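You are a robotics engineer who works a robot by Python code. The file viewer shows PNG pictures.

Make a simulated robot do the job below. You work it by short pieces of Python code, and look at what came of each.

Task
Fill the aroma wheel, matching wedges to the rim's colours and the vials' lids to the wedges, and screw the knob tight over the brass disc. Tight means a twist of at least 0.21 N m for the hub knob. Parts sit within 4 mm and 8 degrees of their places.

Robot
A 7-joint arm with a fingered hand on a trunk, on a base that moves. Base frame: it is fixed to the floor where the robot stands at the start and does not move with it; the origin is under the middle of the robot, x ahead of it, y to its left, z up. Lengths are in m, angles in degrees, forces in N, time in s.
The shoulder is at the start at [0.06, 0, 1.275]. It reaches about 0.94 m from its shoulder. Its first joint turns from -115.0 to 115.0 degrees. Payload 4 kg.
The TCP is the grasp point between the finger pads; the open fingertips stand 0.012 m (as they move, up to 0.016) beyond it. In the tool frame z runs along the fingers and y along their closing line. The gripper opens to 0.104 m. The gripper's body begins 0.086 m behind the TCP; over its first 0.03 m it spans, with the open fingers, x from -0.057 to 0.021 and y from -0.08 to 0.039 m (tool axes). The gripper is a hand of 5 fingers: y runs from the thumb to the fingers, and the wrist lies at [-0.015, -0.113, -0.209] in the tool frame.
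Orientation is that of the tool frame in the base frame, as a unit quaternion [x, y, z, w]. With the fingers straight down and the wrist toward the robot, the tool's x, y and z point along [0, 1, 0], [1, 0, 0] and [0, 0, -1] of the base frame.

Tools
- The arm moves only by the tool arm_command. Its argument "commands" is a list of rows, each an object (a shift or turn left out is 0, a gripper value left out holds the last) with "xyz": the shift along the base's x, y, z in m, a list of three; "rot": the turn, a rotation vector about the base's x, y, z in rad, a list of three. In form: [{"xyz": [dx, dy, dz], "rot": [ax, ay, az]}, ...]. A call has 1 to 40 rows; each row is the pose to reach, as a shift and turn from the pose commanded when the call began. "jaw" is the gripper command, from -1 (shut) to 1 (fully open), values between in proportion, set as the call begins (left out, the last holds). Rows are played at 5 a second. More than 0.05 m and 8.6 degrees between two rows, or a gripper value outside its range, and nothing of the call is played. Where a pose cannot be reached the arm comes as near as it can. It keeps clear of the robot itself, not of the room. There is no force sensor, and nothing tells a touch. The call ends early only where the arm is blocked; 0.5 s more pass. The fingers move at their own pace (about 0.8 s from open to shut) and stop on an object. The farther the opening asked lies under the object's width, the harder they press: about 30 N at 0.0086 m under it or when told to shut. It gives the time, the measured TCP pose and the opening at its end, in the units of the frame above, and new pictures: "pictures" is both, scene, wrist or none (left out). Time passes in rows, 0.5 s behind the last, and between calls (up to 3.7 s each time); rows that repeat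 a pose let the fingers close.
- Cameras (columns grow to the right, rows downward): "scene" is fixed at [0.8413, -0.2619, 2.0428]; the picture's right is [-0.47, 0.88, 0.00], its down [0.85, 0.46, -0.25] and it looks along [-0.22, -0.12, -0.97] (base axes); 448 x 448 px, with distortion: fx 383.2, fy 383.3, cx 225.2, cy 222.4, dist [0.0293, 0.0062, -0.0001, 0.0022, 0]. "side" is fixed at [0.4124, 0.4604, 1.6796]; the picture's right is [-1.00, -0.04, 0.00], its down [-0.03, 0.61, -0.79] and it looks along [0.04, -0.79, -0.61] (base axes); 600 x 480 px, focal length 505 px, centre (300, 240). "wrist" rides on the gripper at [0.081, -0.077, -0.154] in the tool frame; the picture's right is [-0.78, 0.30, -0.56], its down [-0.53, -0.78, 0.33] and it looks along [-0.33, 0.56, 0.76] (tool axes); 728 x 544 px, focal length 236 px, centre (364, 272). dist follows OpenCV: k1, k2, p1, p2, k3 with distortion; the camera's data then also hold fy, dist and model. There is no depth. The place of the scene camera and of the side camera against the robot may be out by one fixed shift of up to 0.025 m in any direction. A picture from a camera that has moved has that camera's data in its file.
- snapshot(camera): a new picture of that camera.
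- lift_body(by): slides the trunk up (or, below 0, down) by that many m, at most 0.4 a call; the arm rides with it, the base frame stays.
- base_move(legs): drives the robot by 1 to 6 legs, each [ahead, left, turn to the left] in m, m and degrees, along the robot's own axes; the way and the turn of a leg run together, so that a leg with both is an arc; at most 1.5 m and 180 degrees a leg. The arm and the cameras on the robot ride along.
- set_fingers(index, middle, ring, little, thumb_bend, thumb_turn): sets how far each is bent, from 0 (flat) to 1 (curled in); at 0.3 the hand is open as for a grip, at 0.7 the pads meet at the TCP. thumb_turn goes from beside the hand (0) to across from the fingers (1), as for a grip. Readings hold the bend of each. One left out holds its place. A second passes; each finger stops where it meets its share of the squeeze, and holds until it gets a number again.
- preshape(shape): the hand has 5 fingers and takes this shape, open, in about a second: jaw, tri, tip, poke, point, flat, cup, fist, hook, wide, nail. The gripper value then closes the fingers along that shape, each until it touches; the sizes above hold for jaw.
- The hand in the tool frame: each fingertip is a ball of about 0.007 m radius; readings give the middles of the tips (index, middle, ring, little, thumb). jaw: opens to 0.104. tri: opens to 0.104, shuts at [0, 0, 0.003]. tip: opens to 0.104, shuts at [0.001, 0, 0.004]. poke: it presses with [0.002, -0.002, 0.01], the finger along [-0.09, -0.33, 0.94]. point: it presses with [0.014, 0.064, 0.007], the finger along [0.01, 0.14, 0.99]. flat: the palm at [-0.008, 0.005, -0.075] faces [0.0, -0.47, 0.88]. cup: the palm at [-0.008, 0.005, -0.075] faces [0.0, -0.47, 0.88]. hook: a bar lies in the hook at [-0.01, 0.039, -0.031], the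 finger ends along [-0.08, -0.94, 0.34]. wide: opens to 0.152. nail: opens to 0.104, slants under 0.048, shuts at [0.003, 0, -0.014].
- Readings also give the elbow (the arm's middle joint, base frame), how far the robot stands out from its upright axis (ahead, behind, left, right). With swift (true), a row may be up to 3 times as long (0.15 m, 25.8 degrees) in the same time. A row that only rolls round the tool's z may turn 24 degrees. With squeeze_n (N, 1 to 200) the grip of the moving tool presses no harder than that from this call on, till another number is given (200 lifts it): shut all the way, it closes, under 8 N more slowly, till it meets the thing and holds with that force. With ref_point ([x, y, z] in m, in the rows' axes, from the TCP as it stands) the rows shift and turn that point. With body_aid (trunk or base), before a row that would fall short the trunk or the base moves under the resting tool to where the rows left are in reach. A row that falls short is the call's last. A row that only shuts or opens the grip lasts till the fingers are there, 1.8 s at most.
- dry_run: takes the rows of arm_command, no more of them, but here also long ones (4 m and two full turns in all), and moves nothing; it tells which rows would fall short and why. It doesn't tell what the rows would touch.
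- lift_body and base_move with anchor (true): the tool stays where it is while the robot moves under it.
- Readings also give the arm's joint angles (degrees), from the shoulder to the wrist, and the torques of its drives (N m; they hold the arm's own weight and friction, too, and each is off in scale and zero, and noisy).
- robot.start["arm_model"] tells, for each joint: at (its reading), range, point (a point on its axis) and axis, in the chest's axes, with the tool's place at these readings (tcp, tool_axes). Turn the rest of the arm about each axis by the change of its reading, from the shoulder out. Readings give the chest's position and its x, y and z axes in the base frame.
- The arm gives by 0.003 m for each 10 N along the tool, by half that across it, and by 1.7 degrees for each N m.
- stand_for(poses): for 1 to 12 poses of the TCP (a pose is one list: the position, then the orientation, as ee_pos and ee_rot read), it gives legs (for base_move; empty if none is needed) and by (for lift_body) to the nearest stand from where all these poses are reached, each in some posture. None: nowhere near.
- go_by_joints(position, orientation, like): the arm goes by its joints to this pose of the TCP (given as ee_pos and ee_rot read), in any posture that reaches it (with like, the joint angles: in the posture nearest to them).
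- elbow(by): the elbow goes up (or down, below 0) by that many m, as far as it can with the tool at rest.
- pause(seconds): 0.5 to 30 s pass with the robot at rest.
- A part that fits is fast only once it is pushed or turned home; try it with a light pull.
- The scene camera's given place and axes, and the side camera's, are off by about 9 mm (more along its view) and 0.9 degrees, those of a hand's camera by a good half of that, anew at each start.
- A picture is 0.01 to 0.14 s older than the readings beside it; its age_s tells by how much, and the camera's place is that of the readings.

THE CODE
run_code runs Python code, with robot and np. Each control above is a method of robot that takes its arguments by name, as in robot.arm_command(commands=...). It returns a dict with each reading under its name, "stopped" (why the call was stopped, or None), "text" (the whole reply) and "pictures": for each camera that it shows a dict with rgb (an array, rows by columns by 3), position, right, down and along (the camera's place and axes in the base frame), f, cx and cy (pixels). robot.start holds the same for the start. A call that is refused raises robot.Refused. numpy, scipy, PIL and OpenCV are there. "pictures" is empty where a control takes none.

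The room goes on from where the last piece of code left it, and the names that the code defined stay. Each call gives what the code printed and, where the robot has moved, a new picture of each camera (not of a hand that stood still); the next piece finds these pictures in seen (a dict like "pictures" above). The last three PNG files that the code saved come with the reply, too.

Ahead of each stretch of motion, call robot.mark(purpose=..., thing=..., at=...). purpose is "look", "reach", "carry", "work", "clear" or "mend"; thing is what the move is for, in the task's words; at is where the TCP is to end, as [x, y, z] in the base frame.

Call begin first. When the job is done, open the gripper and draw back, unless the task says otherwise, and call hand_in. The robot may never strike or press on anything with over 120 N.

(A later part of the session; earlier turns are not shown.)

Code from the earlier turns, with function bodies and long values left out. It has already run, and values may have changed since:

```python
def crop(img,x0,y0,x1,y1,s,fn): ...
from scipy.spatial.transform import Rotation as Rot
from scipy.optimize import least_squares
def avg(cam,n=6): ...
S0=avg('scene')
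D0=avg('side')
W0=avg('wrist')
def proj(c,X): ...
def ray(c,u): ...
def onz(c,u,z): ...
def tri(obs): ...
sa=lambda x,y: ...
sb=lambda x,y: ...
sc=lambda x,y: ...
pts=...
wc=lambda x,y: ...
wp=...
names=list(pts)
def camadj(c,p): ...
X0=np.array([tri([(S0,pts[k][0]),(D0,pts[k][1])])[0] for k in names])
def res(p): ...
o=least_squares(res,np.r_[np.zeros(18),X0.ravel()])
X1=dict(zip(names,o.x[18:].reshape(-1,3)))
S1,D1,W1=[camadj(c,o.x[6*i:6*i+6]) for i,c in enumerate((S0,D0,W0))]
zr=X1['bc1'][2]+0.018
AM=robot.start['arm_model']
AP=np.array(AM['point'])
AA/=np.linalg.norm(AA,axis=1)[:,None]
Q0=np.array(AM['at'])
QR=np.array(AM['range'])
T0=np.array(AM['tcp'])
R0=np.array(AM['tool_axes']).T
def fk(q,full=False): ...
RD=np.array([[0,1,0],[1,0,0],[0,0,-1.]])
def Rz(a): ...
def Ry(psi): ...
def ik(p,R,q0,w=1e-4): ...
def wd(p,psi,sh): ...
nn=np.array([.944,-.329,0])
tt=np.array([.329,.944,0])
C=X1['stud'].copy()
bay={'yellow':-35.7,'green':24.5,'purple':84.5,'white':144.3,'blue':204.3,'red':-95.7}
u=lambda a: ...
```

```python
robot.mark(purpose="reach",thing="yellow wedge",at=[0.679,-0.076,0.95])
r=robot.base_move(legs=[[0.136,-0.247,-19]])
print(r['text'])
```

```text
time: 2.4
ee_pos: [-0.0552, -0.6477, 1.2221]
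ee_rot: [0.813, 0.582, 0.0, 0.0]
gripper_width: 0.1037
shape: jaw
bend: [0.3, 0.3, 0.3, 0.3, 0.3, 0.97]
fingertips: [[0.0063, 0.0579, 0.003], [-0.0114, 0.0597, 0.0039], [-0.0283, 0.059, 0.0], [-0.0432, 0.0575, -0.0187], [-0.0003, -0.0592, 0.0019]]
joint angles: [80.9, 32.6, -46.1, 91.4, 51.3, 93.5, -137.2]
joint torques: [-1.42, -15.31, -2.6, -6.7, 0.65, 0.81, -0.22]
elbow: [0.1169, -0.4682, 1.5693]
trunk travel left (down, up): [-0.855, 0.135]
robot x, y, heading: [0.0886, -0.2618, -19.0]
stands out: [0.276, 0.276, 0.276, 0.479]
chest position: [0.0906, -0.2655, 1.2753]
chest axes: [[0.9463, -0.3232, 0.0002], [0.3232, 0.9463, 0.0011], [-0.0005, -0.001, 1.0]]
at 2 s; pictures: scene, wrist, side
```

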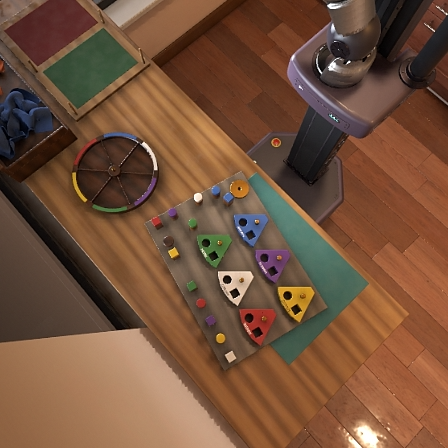

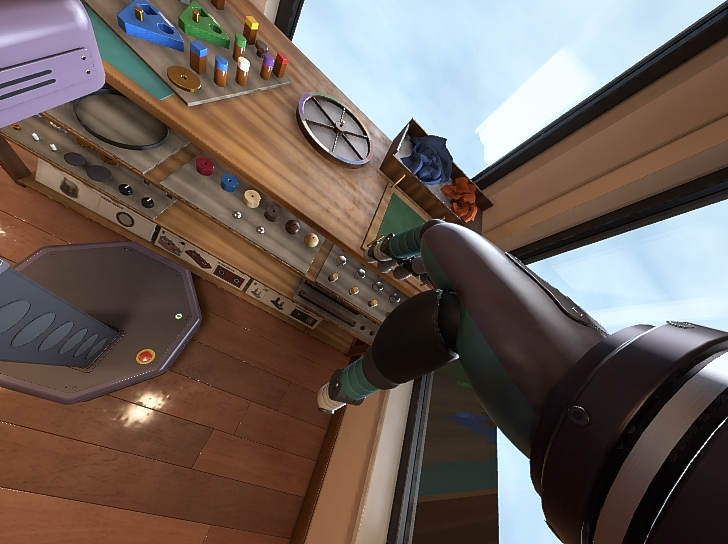

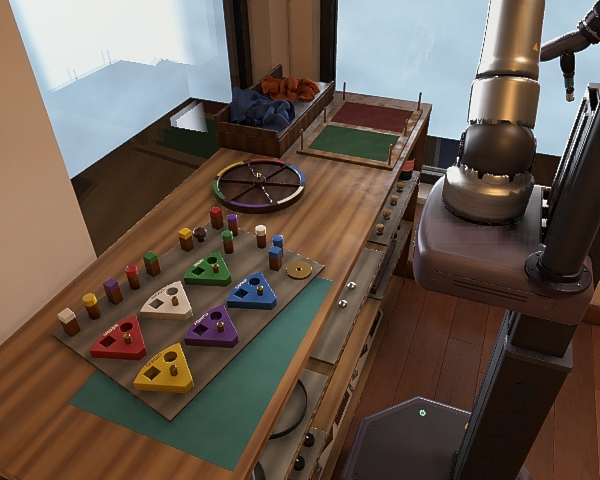

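```python
from scipy.interpolate import PchipInterpolator
from scipy.spatial.transform import Slerp
class G: pass
g=G(); g.log=[]; g.views=[]
def upd(r):
    g.r=r; g.p=np.array(r['ee_pos']); g.R=Rot.from_quat(r['ee_rot']).as_matrix(); g.q=np.array(r['joint angles'])
    g.log.append({k:v for k,v in r.items() if k not in('pictures','text')})
def yaw(R): return np.degrees(np.arctan2(R[1,1],R[0,1]))
upd(r); g.cp=g.p.copy(); g.cpsi=yaw(g.R); g.cR=g.R.copy()
def path(wps,v=0.042,w=7.5,acc=0.016,vend=None):
    """wps: list of (pos,psi); smooth rows from the commanded pose"""
    K=np.array([np.r_[g.cp,g.cpsi]]+[np.r_[p,a] for p,a in wps])
    met=lambda d:np.maximum(np.linalg.norm(d[:,:3],axis=1),np.abs(d[:,3])*v/w)
    s=np.r_[0,np.cumsum(np.maximum(met(np.diff(K,axis=0)),1e-6))]
    F=PchipInterpolator(s,K)(np.linspace(0,s[-1],1500))
    L=np.r_[0,np.cumsum(met(np.diff(F,axis=0))+1e-12)]; tot=L[-1]
    vv=np.minimum(v,np.minimum(np.sqrt(2*acc*(L+1e-5)+(acc/3)**2),np.sqrt(2*acc*.7*(tot-L+1e-5)+(acc/4)**2)))
    T=np.r_[0,np.cumsum(np.diff(L)/((vv[1:]+vv[:-1])/2))]; n=max(1,int(np.ceil(T[-1])))
    ts=np.linspace(0,T[-1],n+1)[1:]
    return np.stack([np.interp(ts,T,F[:,i]) for i in range(4)],1)
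def rows(K):
    return [{'xyz':[float(x) for x in k[:3]-g.cp],'rot':[float(x) for x in Rot.from_matrix(Ry(k[3])@g.cR.T).as_rotvec()]} for k in K]
def play(K,**kw):
    K=np.atleast_2d(K)
    while len(K):
        k=K[:40];K=K[40:]
        r=robot.arm_command(commands=rows(k),**kw); upd(r)
        g.cp=k[-1,:3].copy(); g.cpsi=k[-1,3]; g.cR=Ry(g.cpsi)
        if r['stopped']: print('STOPPED',r['stopped'],r['text']); break
    e=Rot.from_matrix(g.R@g.cR.T).as_rotvec()
    print('t',r['time'],'p',g.p,'err mm',((g.p-g.cp)*1e3).round(1),'rot',np.degrees(e).round(2),'w',r['gripper_width'],'q',g.q)
    return r
def go(wps,v=0.042,w=7.5,acc=0.016,**kw): return play(path(wps,v,w,acc),**kw)
def dry(wps,**k):
    r=robot.dry_run(commands=rows(path(wps,**k))[:40]); print(r['text'])
def look(name,n=4,fixed=False):
    c=avg('wrist',n); c['p']=g.p.copy(); c['R']=g.R.copy(); c['name']=name; c['tips']=np.array(g.r['fingertips']); g.views.append(c); V[name]=c; return c
V={}
W0['p']=np.array(robot.start['ee_pos']);W0['R']=Rot.from_quat(robot.start['ee_rot']).as_matrix();V['start']=W0
look('base')
wps=[(np.array([0.25,-0.74,1.17]),-35),(np.array([0.52,-0.70,1.08]),-40)]
dry(wps)
```

```text
every row is in reach
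fingertips at the last pose, as now bent (base frame): [[0.569, -0.731, 1.078], [0.559, -0.745, 1.077], [0.548, -0.758, 1.081], [0.537, -0.768, 1.1], [0.476, -0.66, 1.079]]
at 2 s; pictures: scene, wrist, side
```

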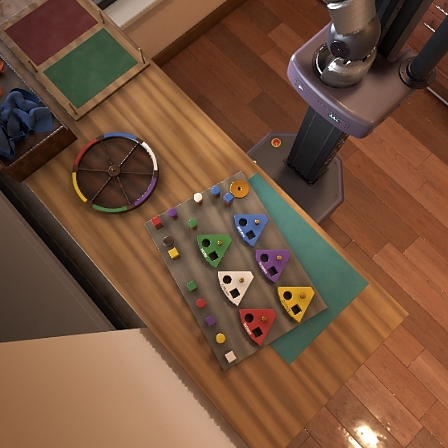

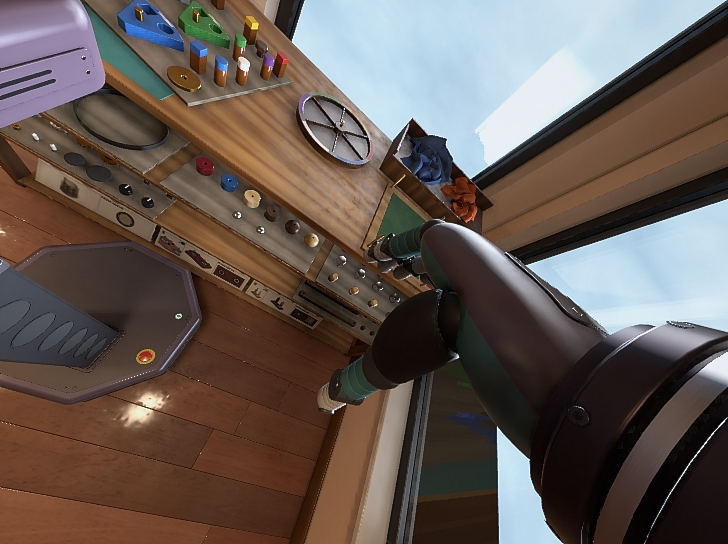

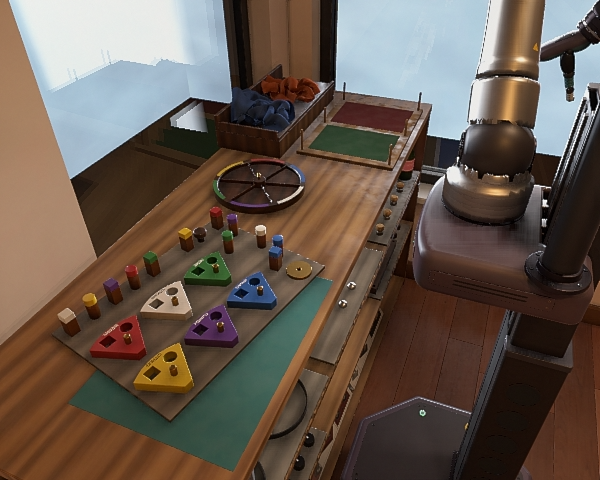

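```python
robot.mark(purpose="reach",thing="yellow wedge",at=[0.679,-0.076,0.95])
r=robot.preshape(shape='tip'); upd(r); print(r['fingertips'],r['bend'],r['gripper_width'])
r=go([(np.array([0.23,-0.76,1.16]),-33),(np.array([0.50,-0.755,1.05]),-38)],jaw=-0.3)
print(r['text'])
c=look('wheel1'); crop(c['rgb'],0,0,728,544,2,'a.png')
```

```text
[[0.0007, 0.0577, 0.002], [-0.0092, -0.0044, -0.0436], [-0.0246, -0.0065, -0.0522], [-0.0354, -0.0086, -0.0541], [-0.0003, -0.0592, 0.0019]] [0.31, 0.9, 0.93, 0.92, 0.33, 0.97] 0.0977
t 8.2 p [ 0.4998 -0.7533  1.0505] err mm [-0.2  1.7  0.5] rot [ 0.15 -0.05 -0.05] w 0.0379 q [ 22.   47.9 -24.7  92.8  84.2  26.5 -88. ]
time: 8.2
ee_pos: [0.4998, -0.7533, 1.0505]
ee_rot: [0.899, 0.438, 0.001, -0.001]
gripper_width: 0.0379
shape: tip
bend: [0.56, 0.93, 0.95, 0.96, 0.56, 1.0]
fingertips: [[0.0001, 0.0249, 0.0043], [-0.0094, -0.0043, -0.0471], [-0.0249, -0.0072, -0.055], [-0.0374, -0.008, -0.062], [-0.0001, -0.0253, 0.0024]]
joint angles: [22.0, 47.9, -24.7, 92.8, 84.2, 26.5, -88.0]
joint torques: [-2.07, -20.06, -1.89, -6.15, 0.57, 0.14, -0.27]
elbow: [0.3448, -0.4533, 1.5089]
joints allow a turn about the tool's z of: [170.0, -130.0]
trunk travel left (down, up): [-0.855, 0.135]
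robot x, y, heading: [0.0887, -0.262, -19.0]
stands out: [0.597, 0.276, 0.276, 0.397]
chest position: [0.0927, -0.2651, 1.2737]
chest axes: [[0.9463, -0.3232, -0.0016], [0.3233, 0.9463, 0.0004], [0.0014, -0.0009, 1.0]]
at 8 s; pictures: scene, wrist, side, a.png
```

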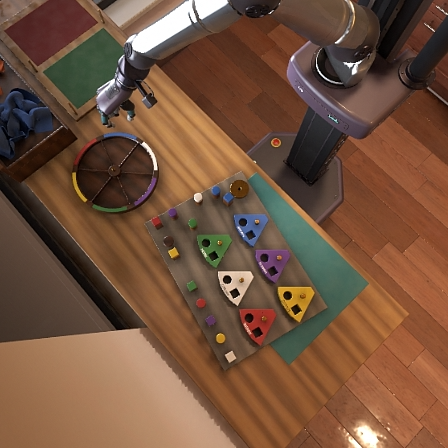

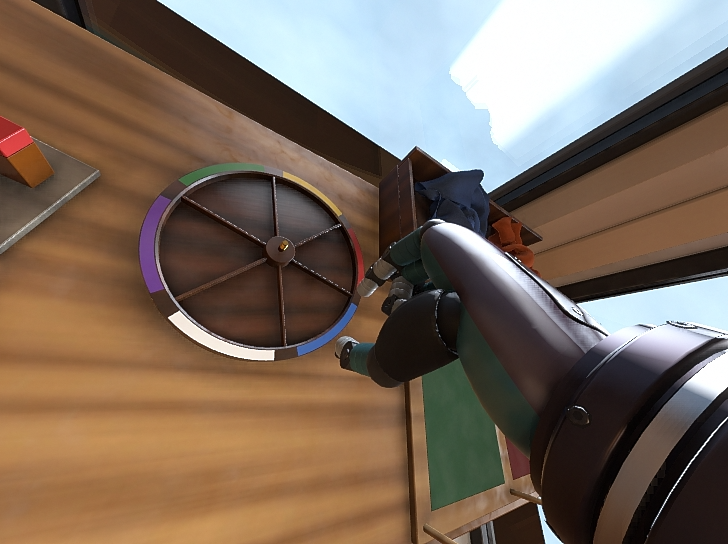

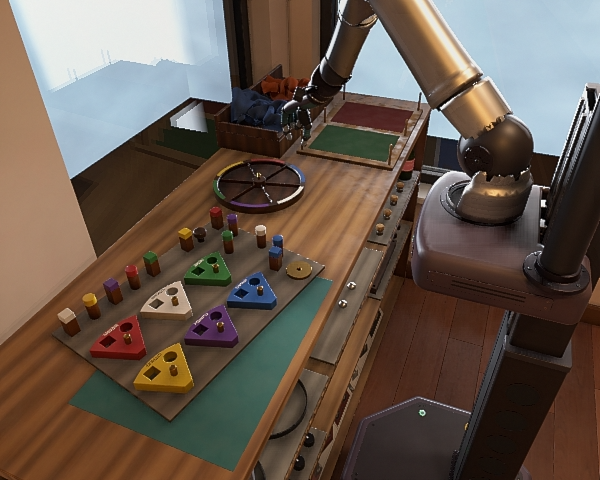

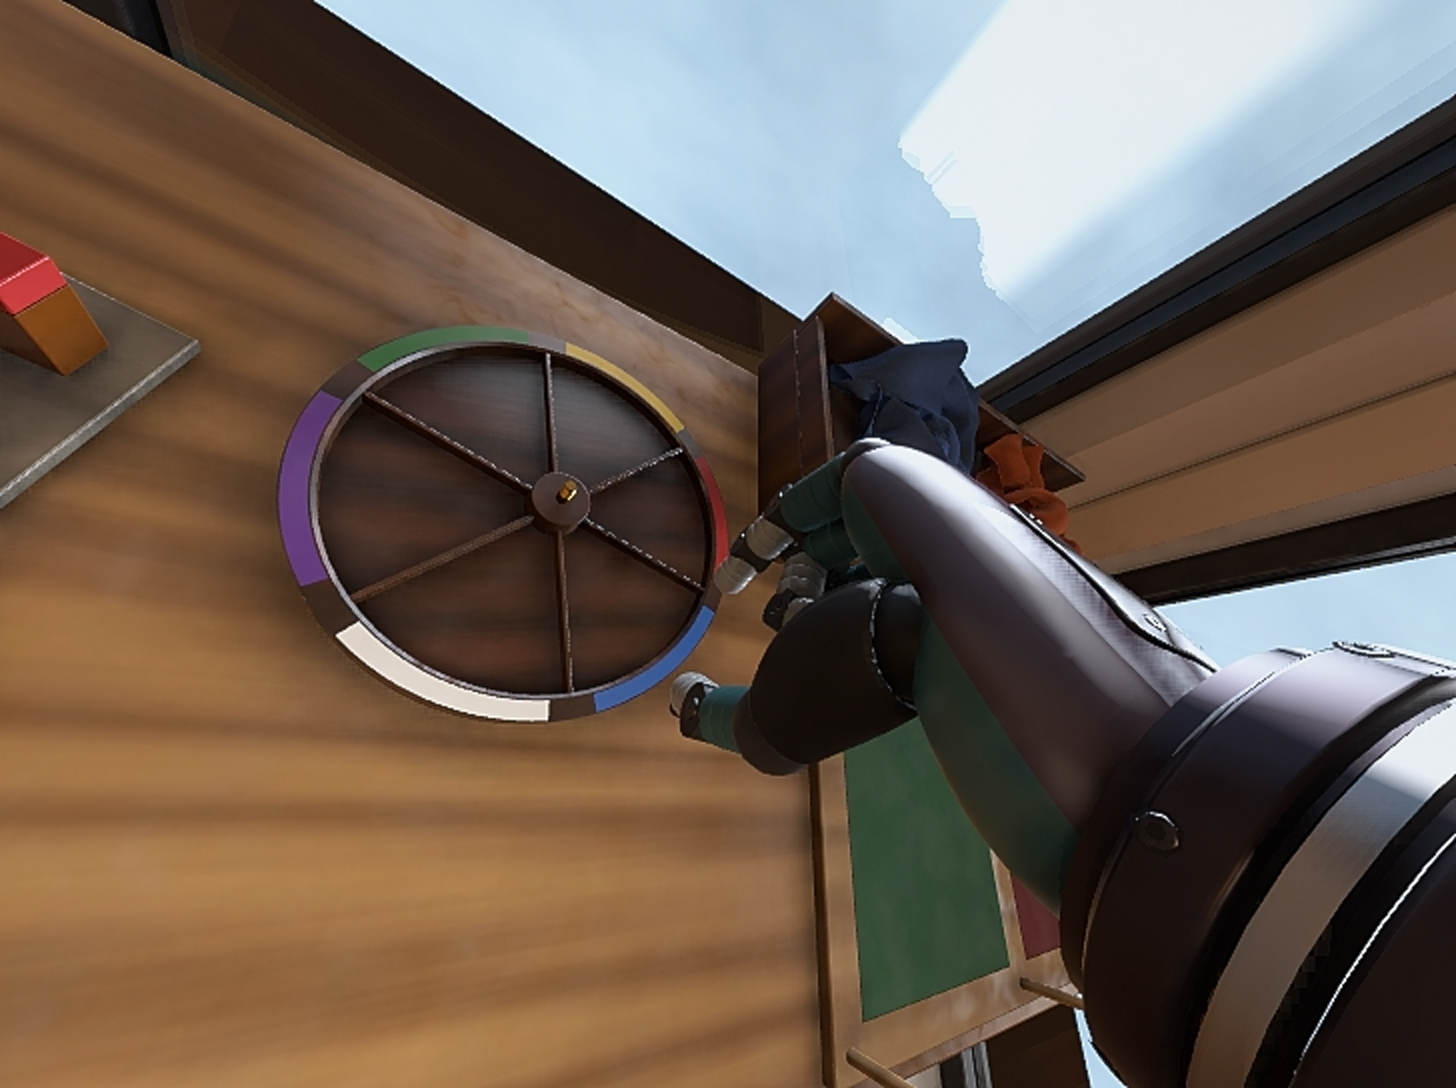

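```python
r=go([(np.array([0.61,-0.50,1.05]),-45)])
c=look('board1'); crop(c['rgb'],0,0,728,544,2,'a.png')
r=go([(np.array([0.679,-0.078,1.005]),-18)])
c=look('yw0'); crop(c['rgb'],0,0,728,544,2,'b.png')
```

```text
t 11.4 p [ 0.6105 -0.4978  1.0519] err mm [0.5 2.2 1.9] rot [-0.02 -0.26  0.03] w 0.0379 q [-21.6  40.4 -29.8 111.  124.7   1.7 -94.3]
t 14.4 p [ 0.6811 -0.0773  1.0048] err mm [ 2.1  0.7 -0.2] rot [ 0.04 -0.25  0.02] w 0.0379 q [-63.9  53.1 -23.   93.5 137.5 -15.6 -88.1]
at 14 s; pictures: scene, wrist, side, a.png, b.png
```

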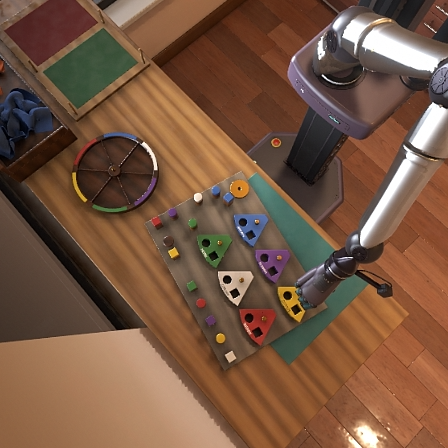

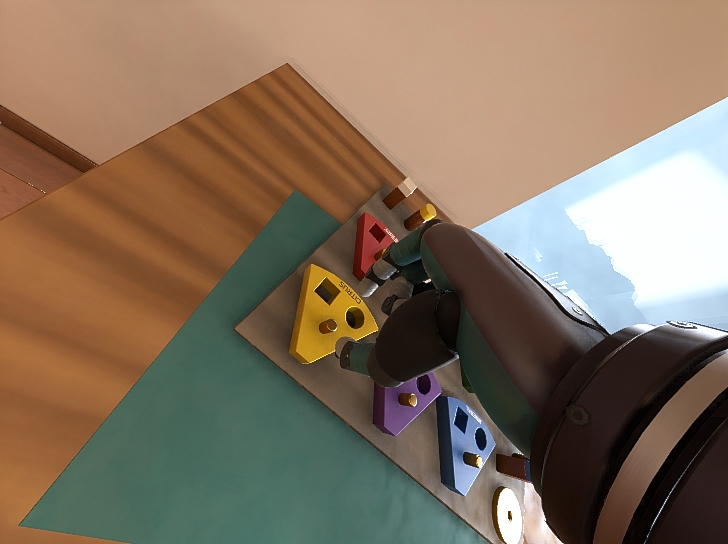

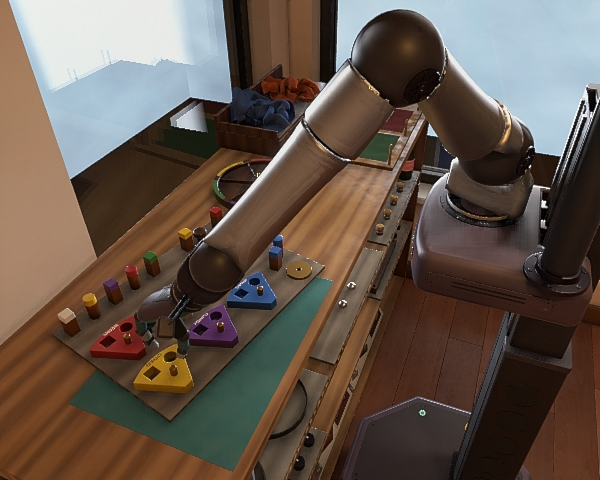

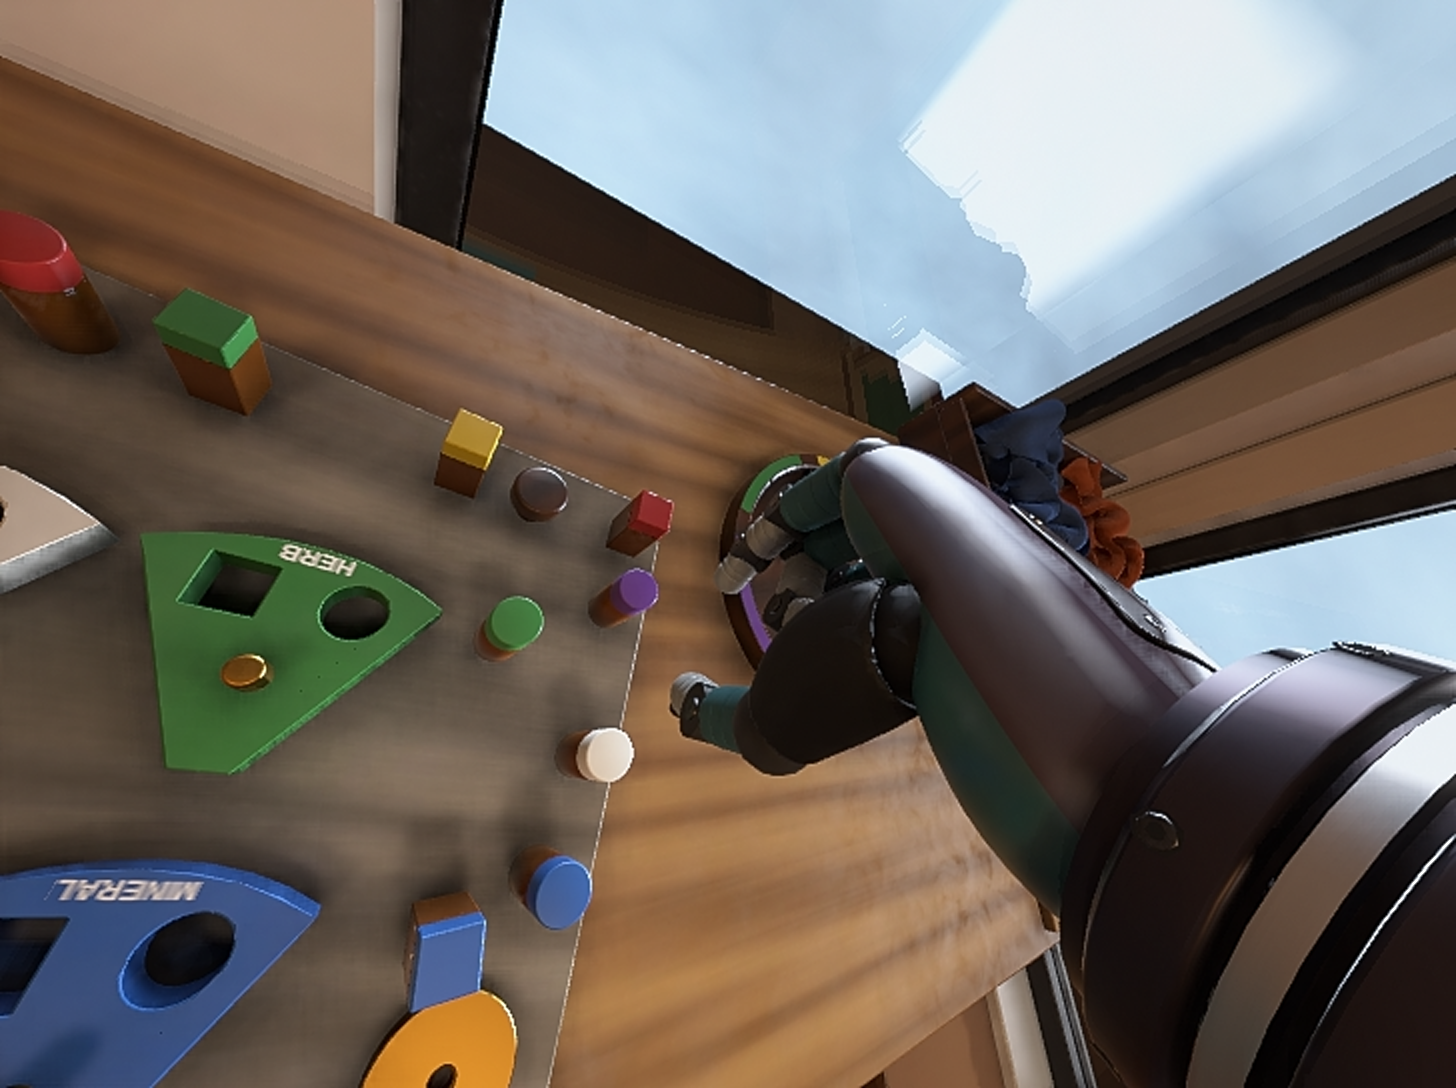

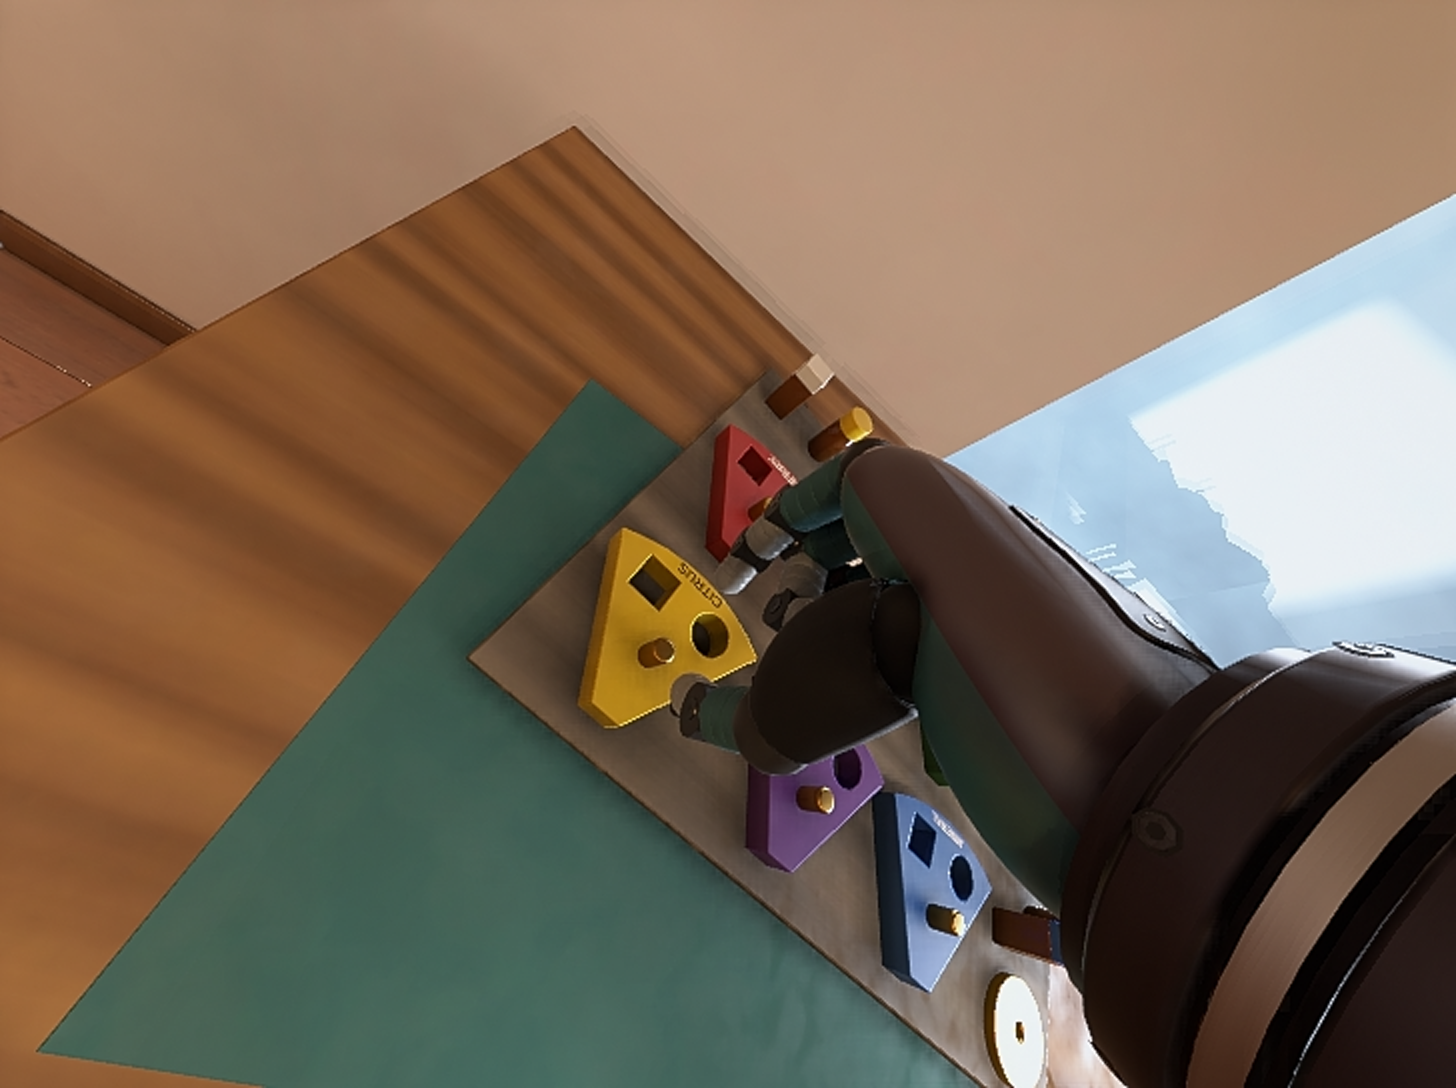

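```python
crop(V['yw0']['rgb'],275,250,395,375,9,'a.png')
crop(V['board1']['rgb'],55,245,235,395,7,'b.png')
crop(V['wheel1']['rgb'],130,150,380,370,5,'c.png')
```

```text
at 14 s; pictures: a.png, b.png, c.png
```

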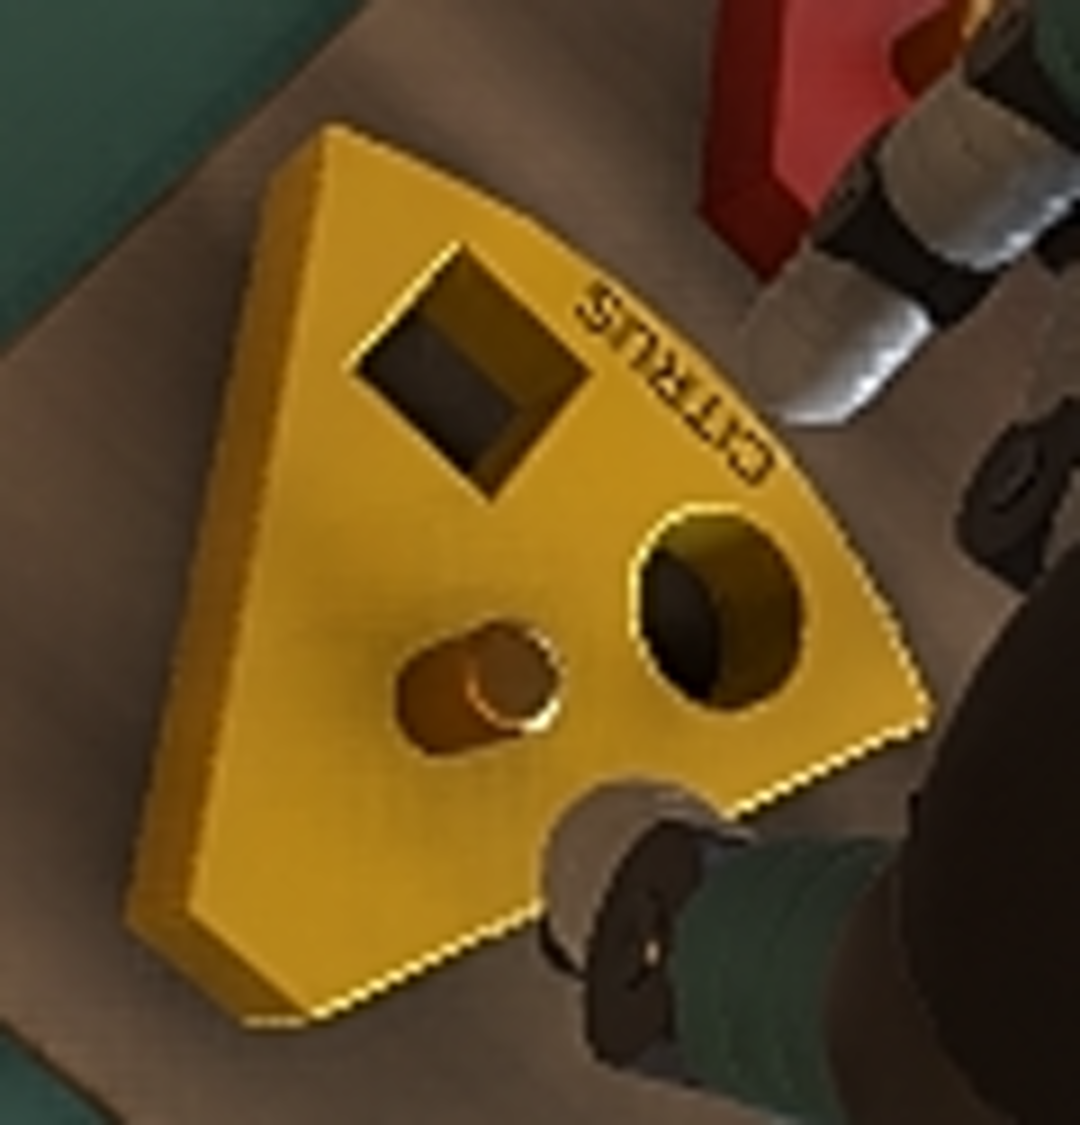

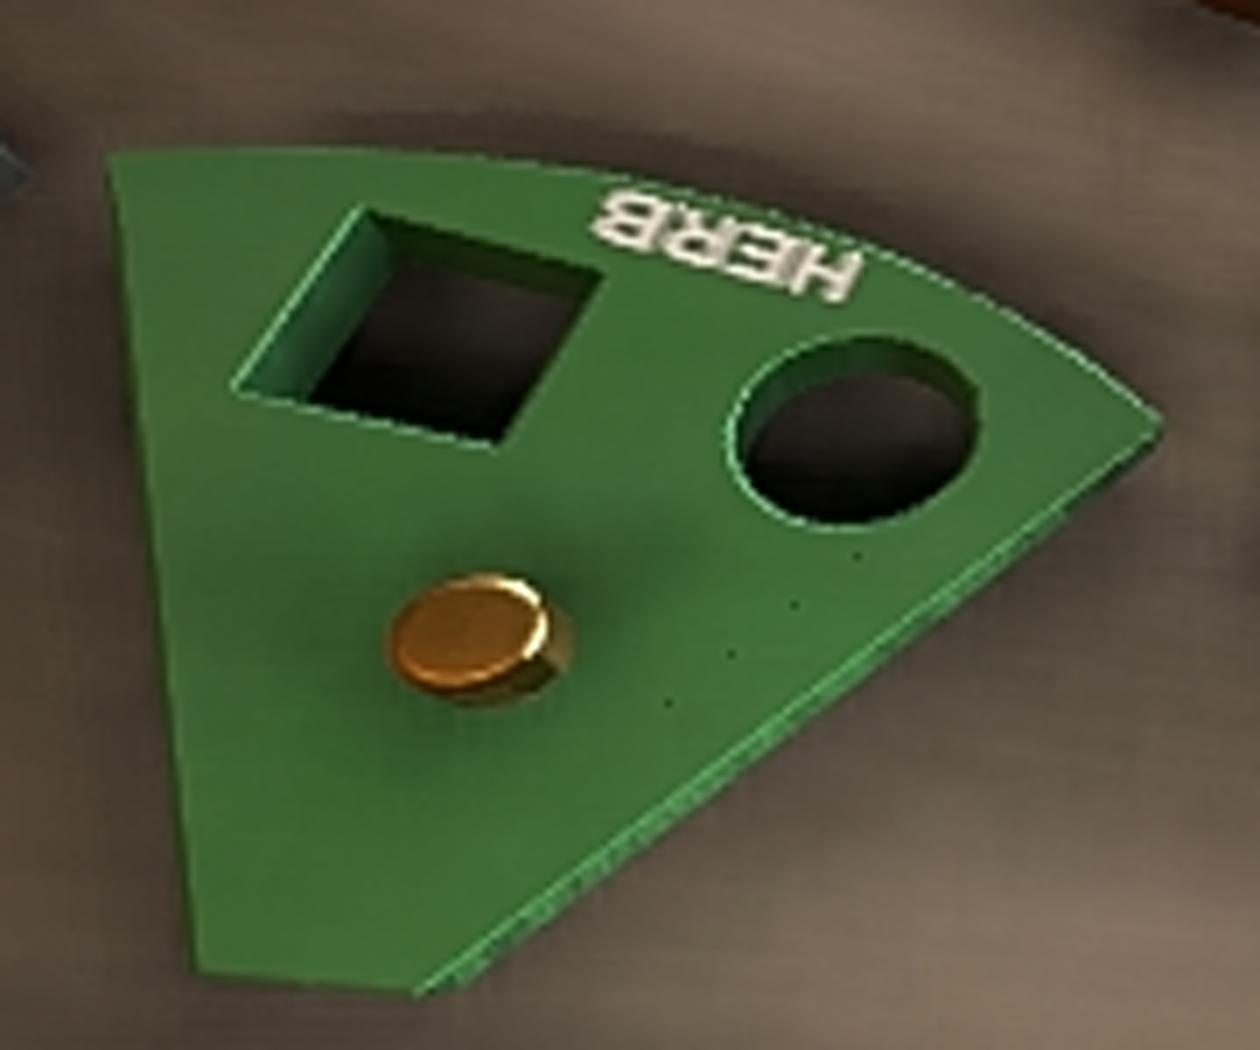

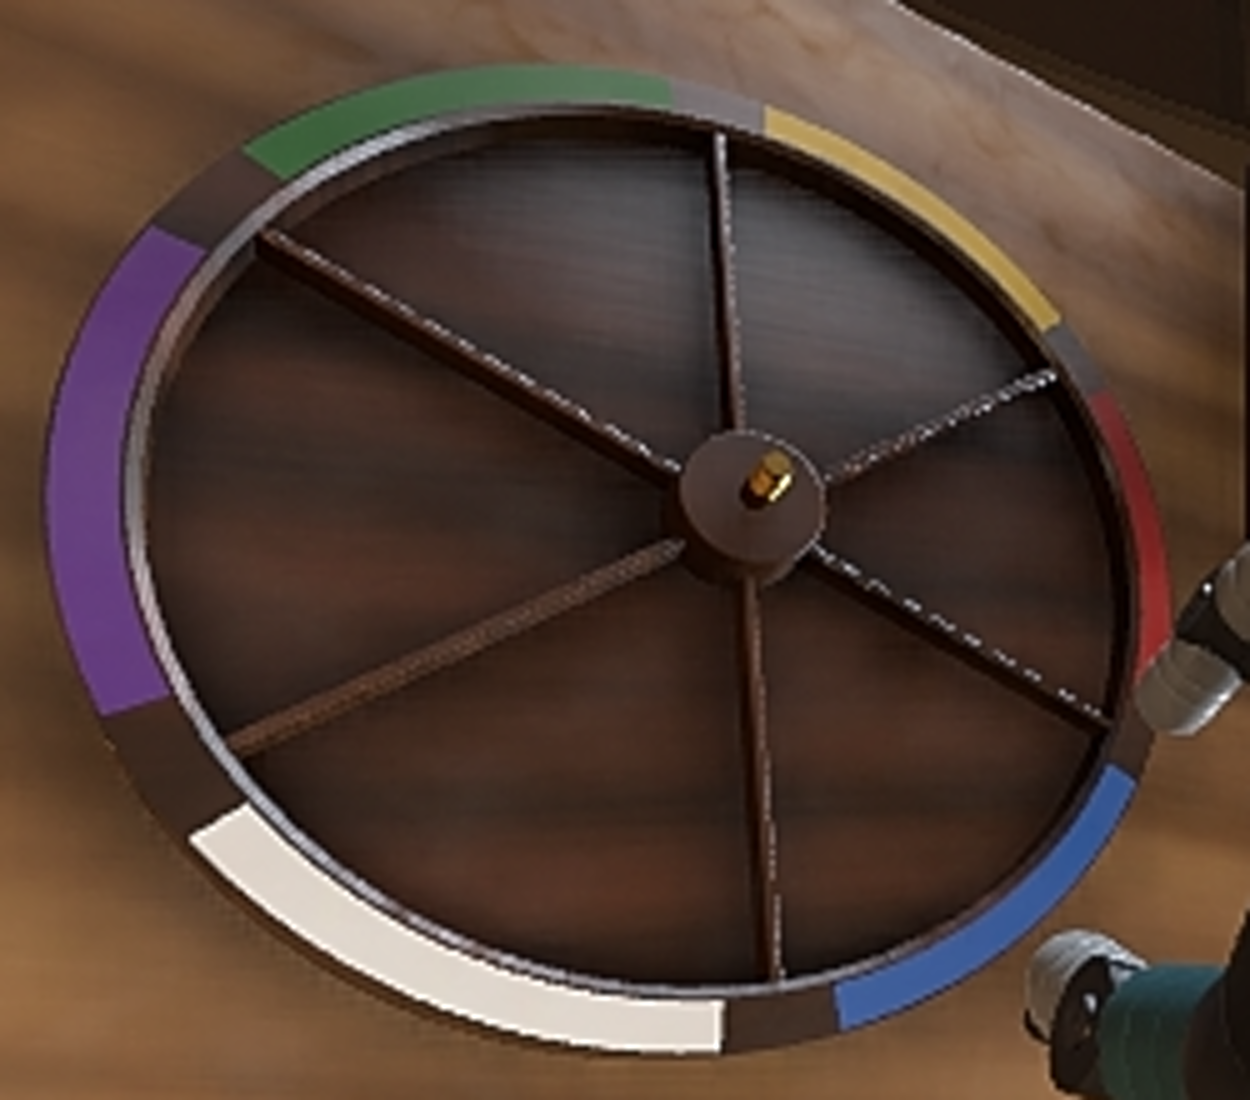

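```python
cols=['yellow','green','purple','white','blue','red']
def camM(c):
    M=np.stack([c['right'],c['down'],c['along']],1); U,_,Vt=np.linalg.svd(M); return U@Vt
# nominal mount
Ms=[(v['R'].T@camM(v),v['R'].T@(v['position']-v['p'])) for v in V.values()]
for m in Ms: print(m[1],Rot.from_matrix(m[0]).as_rotvec())
MR=Rot.from_matrix([m[0] for m in Ms]).mean().as_matrix(); MP=np.mean([m[1] for m in Ms],0)
V['S0']=S0;V['D0']=D0;S0['kind']='S';D0['kind']='D'
Pm={}  # name -> array ; Pr name -> (mean,sigma)
Pr={}
def par(n,v,s):
    v=np.atleast_1d(np.array(v,float)); Pm[n]=v.copy(); Pr[n]=(v.copy(),np.ones_like(v)*s)
par('he',np.zeros(6),[.004]*3+[.007]*3); par('hf',0,.003)
par('S',np.zeros(6),[.016]*3+[.012]*3); par('D',np.zeros(6),[.016]*3+[.012]*3)
def toolpose(n,P=None):
    P=P or Pm; c=V[n]; R=camM(c)@MR.T; p=c['position']-R@MP
    e=P.get('v_'+n)
    if e is not None: R=Rot.from_rotvec(e[3:]).as_matrix()@R; p=p+e[:3]
    return p,R
def cam(n,P=None):
    P=P or Pm; c=V[n]; k=c.get('kind')
    if k: return camadj({a:c[a] for a in c if a!='rgb'},P[k])
    p,R=toolpose(n,P); h=P['he']; M=R@Rot.from_rotvec(h[3:]).as_matrix()@MR
    return dict(position=p+R@(MP+h[:3]),right=M[:,0],down=M[:,1],along=M[:,2],f=c['f']*(1+P['hf'][0]),cx=c['cx'],cy=c['cy'])
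def addview(n): par('v_'+n,np.zeros(6),[.0003]*3+[.0012]*3)
for n in V:
    if not V[n].get('kind'): addview(n)
par('zb',.915,.02)
# wedge: Ro, gap, xin, h, xpeg, rpeg, hpeg, xh, yh, rh, sq half
par('wd',[.115,.003,.022,.018,.06,.007,.018,.09,.021,.0125,.0125],.01)
wpos={'yellow':(839,680),'green':(423,412),'purple':(721,489),'white':(533,600),'blue':(609,308),'red':(645,792)}
for k in cols:
    x=onz(S1,sa(*wpos[k]),.952); par('w_'+k,[x[0],x[1],-32],[.05,.05,10])
def wkey(P):
    Ro,gp,xi,h,xp,rp,hp,xh,yh,rh,sh=P['wd']; c,s=np.cos(np.pi/6),.5
    L=np.sqrt(Ro**2-gp**2); o=np.array([L*c+gp*s,L*s-gp*c]); yi=(xi*s-gp)/c
    d={'ol':[o[0],o[1],h],'or':[o[0],-o[1],h],'il':[xi,yi,h],'ir':[xi,-yi,h],'ilb':[xi,yi,0],'peg':[xp,0,h+hp],'rh':[xh,-yh,h],'sh':[xh,yh,h],
       'sol':[xh+sh,yh+sh,h],'sor':[xh+sh,yh-sh,h],'sir':[xh-sh,yh-sh,h],'sil':[xh-sh,yh+sh,h]}
    return {k:np.array(v)-[xp,0,0] for k,v in d.items()}
def wworld(P,k,x): w=P['w_'+k]; return x@Rz(w[2]).T+[w[0],w[1],P['zb'][0]]
ya=lambda x,y:(275+x/9,250+y/9); ga=lambda x,y:(55+x/7,245+y/7); wa=lambda x,y:(130+x/5,150+y/5); h2=lambda x,y:(x/2,y/2)
OBS=[]
def ow(v,k,d,f):
    for a,b in d.items(): OBS.append((v,(lambda P,k=k,a=a:wworld(P,k,wkey(P)[a])),np.array(f(*b)),k+a))
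ow('yw0','yellow',dict(ol=(333,122),il=(188,905),ir=(312,1020),sol=(462,243),sor=(594,373),sir=(493,502),sil=(350,372),rh=(720,608),peg=(514,676),ilb=(125,918),**{'or':(937,715)}),ya)
ow('board1','green',dict(ol=(108,155),il=(198,972),ir=(418,994),sol=(362,207),sor=(606,274),sir=(500,445),sil=(236,388),rh=(855,430),peg=(468,634),**{'or':(1163,422)}),ga)
ow('board1','blue',{'or':(320,906),'rh':(177,960)},h2)
ow('yw0','blue',{'or':(991,884),'rh':(961,877),'ir':(930,990),'il':(912,977),'ol':(893,794)},h2)
ow('yw0','purple',{'or':(883,783),'ir':(790,870),'il':(768,855),'peg':(824,799)},h2)
ow('yw0','red',{'ol':(729,425),'sh':(755,465)},h2)
ow('board1','white',{'or':(99,521)},h2)
for k,rh,sh in [('yellow',(763,677),(806,747)),('red',(570,789),(611,860)),('blue',(540,311),(579,374)),('green',(355,413),(393,479)),('purple',(647,488),(688,555)),('white',(461,597),(500,666))]:
    ow('S0',k,dict(rh=rh,sh=sh,peg=wpos[k]),sa)
for k,rh,sh in [('yellow',(521,866),(447,932)),('red',(345,748),(271,806)),('blue',(858,566),(806,612)),('green',(687,481),(632,524)),('purple',(704,703),(641,759)),('white',(529,605),(464,655))]:
    ow('D0',k,dict(rh=rh,sh=sh),sc)
vn=[k for k in names if k[-1]=='R' or k[-2:]=='sq']
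par('vh',.054,.01)
for k in vn: par('p_'+k,[*X1[k][:2],-32],[.05,.05,30])
for k in ['disc','knob','bc1','bc2','bc3','bc4','stud']: par('x_'+k,X1[k],.05)
def ptf(k):
    if k in vn: return lambda P:np.r_[P['p_'+k][:2],P['zb']+P['vh']]
    if k[:2]=='bc': return lambda P:np.r_[P['x_'+k][:2],P['zb']]
    return lambda P:P['x_'+k]
for k in vn+['disc','knob','bc1','bc2','bc3','bc4','stud']:
    OBS.append(('S0',ptf(k),np.array(pts[k][0]),k));OBS.append(('D0',ptf(k),np.array(pts[k][1]),k))
    if k in wp: OBS.append(('start',ptf(k),np.array(wp[k]),k))
for v,d in {'board1':dict(grnsq=(205,316),yelsq=(475,430),knob=(541,488),redsq=(653,512),purR=(636,590),grnR=(516,621),whR=(606,754),bluR=(561,892)),'yw0':dict(disc=(1019,1030),whsq=(820,370),yelR=(858,423),bc3=(468,658)),'wheel1':dict(bc1=(199,342))}.items():
    for k,b in d.items(): OBS.append((v,ptf(k),np.array(h2(*b)),k))
OBS.append(('wheel1',ptf('stud'),np.array(wa(777,465)),'stud'))
# wheel: x,y,angle(yellow), z rim ; band r_in,r_out,half angle
par('wh',[.606,-.74,-35.7,.931],[.05,.05,10,.02]); par('wb',[.12,.131,25],[.01,.01,3])
def band(P,k,end,f):
    w=P['wh'];b=P['wb'];return np.r_[w[:2],w[3]]+(b[0]+f*(b[1]-b[0]))*u(w[2]+60*cols.index(k)+end*b[2])
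for k,e,f,b in [('green',1,1,(244,150)),('green',1,0,(282,180)),('green',-1,1,(668,78)),('green',-1,0,(672,108)),('purple',-1,1,(152,226)),('purple',-1,0,(205,250)),('purple',1,1,(104,715)),('purple',1,0,(168,695)),('white',-1,1,(190,838)),('white',-1,0,(247,803)),('white',1,1,(723,1052)),('white',1,0,(723,1002)),('blue',-1,1,(841,1029)),('blue',-1,0,(835,984)),('blue',1,1,(1136,782)),('blue',1,0,(1108,764)),('red',1,1,(1110,391)),('red',1,0,(1090,401)),('yellow',-1,1,(1060,319)),('yellow',-1,0,(1040,333)),('yellow',1,1,(765,105)),('yellow',1,0,(765,134))]:
    OBS.append(('wheel1',(lambda P,k=k,e=e,f=f:band(P,k,e,f)),np.array(wa(*b)),k))
for k,(a,b) in {'blue':((612,150),(352,130)),'white':((767,402),(662,185)),'purple':((600,672),(760,465)),'green':((262,688),(535,705)),'yellow':((112,420),(208,648)),'red':((293,158),(122,360))}.items():
    for e,q in((-1,a),(1,b)): OBS.append(('S0',(lambda P,k=k,e=e:band(P,k,e,.5)),np.array(sb(*q)),k))
def solve(free,fun,loss='soft_l1',nfev=25):
    idx=np.cumsum([0]+[len(Pm[n]) for n in free]); x0=np.concatenate([Pm[n] for n in free])
    mu=np.concatenate([Pr[n][0] for n in free]); sg=np.concatenate([Pr[n][1] for n in free])
    def mk(x):
        P=dict(Pm); P.update({n:x[idx[i]:idx[i+1]] for i,n in enumerate(free)}); return P
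    o=least_squares(lambda x:np.r_[fun(mk(x)),(x-mu)/sg],x0,loss=loss,f_scale=1.5,x_scale='jac',max_nfev=nfev)
    Pm.update({n:v.copy() for n,v in mk(o.x).items() if n in free})
    sd=np.sqrt(np.diag(np.linalg.pinv(o.jac.T@o.jac*np.outer(sg,sg))))*sg
    return {n:sd[idx[i]:idx[i+1]] for i,n in enumerate(free)}
def fpts(P):
    cs={v:cam(v,P) for v in set(o[0] for o in OBS)}
    return np.concatenate([(proj(cs[v],f(P))[0]-uu)/.4 for v,f,uu,_ in OBS])
import time;t0=time.time()
sd=solve(list(Pm),fpts); print(time.time()-t0)
for n in Pm: print(n,Pm[n],sd[n])
rr=fpts(Pm).reshape(-1,2)*.4; print(rr.std())
for o_,e in zip(OBS,rr):
    if np.abs(e).max()>.9: print(o_[0],o_[3],e)
```

```text
[ 0.0812 -0.0771 -0.1548] [-0.6725  0.6749  2.507 ]
[ 0.082  -0.0761 -0.1547] [-0.6738  0.6746  2.5081]
[ 0.0826 -0.0768 -0.1555] [-0.6712  0.6726  2.5057]
[ 0.0819 -0.0779 -0.1537] [-0.675   0.6705  2.5066]
[ 0.0827 -0.0768 -0.1548] [-0.6752  0.67    2.5065]
54.52868676185608
he [-0.0006  0.0031 -0.0013 -0.0072 -0.0086  0.0088] [0.0017 0.0017 0.0038 0.0016 0.0014 0.0016]
hf [0.0014] [0.0023]
S [ 0.0082  0.0128 -0.0121  0.0074  0.0027 -0.01  ] [0.006  0.0045 0.0044 0.0037 0.0053 0.0016]
D [ 0.0074  0.006  -0.0074  0.0068 -0.0172  0.0096] [0.0034 0.0023 0.0049 0.0027 0.0028 0.0022]
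v_start [ 0.     -0.      0.     -0.0003 -0.0006  0.0005] [0.0003 0.0003 0.0003 0.0011 0.0011 0.0011]
v_base [-0. -0.  0. -0. -0.  0.] [0.0003 0.0003 0.0003 0.0012 0.0012 0.0012]
v_wheel1 [ 0.0001  0.      0.      0.0003  0.     -0.0005] [0.0003 0.0003 0.0003 0.0011 0.0011 0.0012]
v_board1 [-0.0001 -0.0001  0.0001 -0.0001  0.0004  0.0007] [0.0003 0.0003 0.0003 0.0012 0.0012 0.0012]
v_yw0 [-0.      0.     -0.0001  0.0003 -0.     -0.0009] [0.0003 0.0003 0.0003 0.0012 0.0011 0.0012]
zb [0.9119] [0.0038]
wd [0.1167 0.0033 0.022  0.021  0.0573 0.007  0.0166 0.0911 0.0218 0.0125 0.0117] [0.0044 0.0025 0.005  0.0006 0.005  0.01   0.0006 0.005  0.0001 0.01   0.0001]
w_yellow [  0.6869  -0.0813 -32.422 ] [0.0015 0.0016 0.2166]
w_green [  0.6614  -0.3563 -32.1784] [0.0015 0.0016 0.1715]
w_purple [  0.6214  -0.1857 -32.4276] [0.0014 0.0016 0.4364]
w_white [  0.7275  -0.2523 -32.763 ] [0.0017 0.0017 0.6786]
w_blue [  0.5559  -0.2899 -30.6629] [0.0013 0.0015 0.298 ]
w_red [  0.7921  -0.1501 -31.2589] [0.0017 0.0018 0.8469]
vh [0.0542] [0.0006]
p_redsq [  0.694   -0.5443 -32.    ] [ 0.0016  0.0017 30.    ]
p_purR [  0.6497  -0.516  -32.    ] [ 0.0015  0.0017 30.    ]
p_grnR [  0.6502  -0.4502 -32.    ] [ 0.0015  0.0016 30.    ]
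p_whR [  0.5756  -0.4725 -32.    ] [ 0.0014  0.0015 30.    ]
p_bluR [  0.5328  -0.4372 -32.    ] [ 0.0014  0.0015 30.    ]
p_blusq [  0.5344  -0.3955 -32.    ] [ 0.0015  0.0017 30.    ]
p_yelsq [  0.7523  -0.4568 -32.    ] [ 0.0017  0.0017 30.    ]
p_grnsq [  0.8083  -0.3668 -32.    ] [ 0.0017  0.0018 30.    ]
p_redR [  0.8356  -0.3208 -32.    ] [ 0.0018  0.0019 30.    ]
p_pursq [  0.8638  -0.2764 -32.    ] [ 0.0019  0.0019 30.    ]
p_yelR [  0.891  -0.231 -32.   ] [ 0.0019  0.002  30.    ]
p_whsq [  0.9207  -0.1873 -32.    ] [ 0.002   0.0019 30.    ]
x_disc [ 0.4816 -0.3833  0.9217] [0.0014 0.0016 0.0039]
x_knob [ 0.7271 -0.4906  0.9415] [0.0016 0.0018 0.004 ]
x_bc1 [ 0.7098 -0.5863  0.913 ] [0.0017 0.0017 0.05  ]
x_bc2 [ 0.4235 -0.4051  0.914 ] [0.0015 0.0016 0.05  ]
x_bc3 [ 0.6775 -0.0011  0.9156] [0.0016 0.0017 0.05  ]
x_bc4 [ 0.9631 -0.1811  0.9158] [0.0021 0.0021 0.05  ]
x_stud [ 0.6143 -0.7461  0.9498] [0.0016 0.0018 0.0041]
wh [  0.6123  -0.7444 -36.0491   0.9298] [0.0015 0.0016 0.1121 0.0039]
wb [ 0.1194  0.1291 24.0078] [0.0004 0.0004 0.0492]
0.3567766927490836
board1 greenol [-0.0042 -1.1976]
board1 blueor [-1.8241  2.1638]
board1 bluerh [ 0.6423 -1.7571]
yw0 blueir [0.2147 1.2317]
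yw0 purpleil [-0.2722 -1.4815]
yw0 redsh [-0.2783  0.9071]
yw0 yelR [ 1.2701 -0.3181]
at 14 s; pictures: none, as the robot has not moved
```

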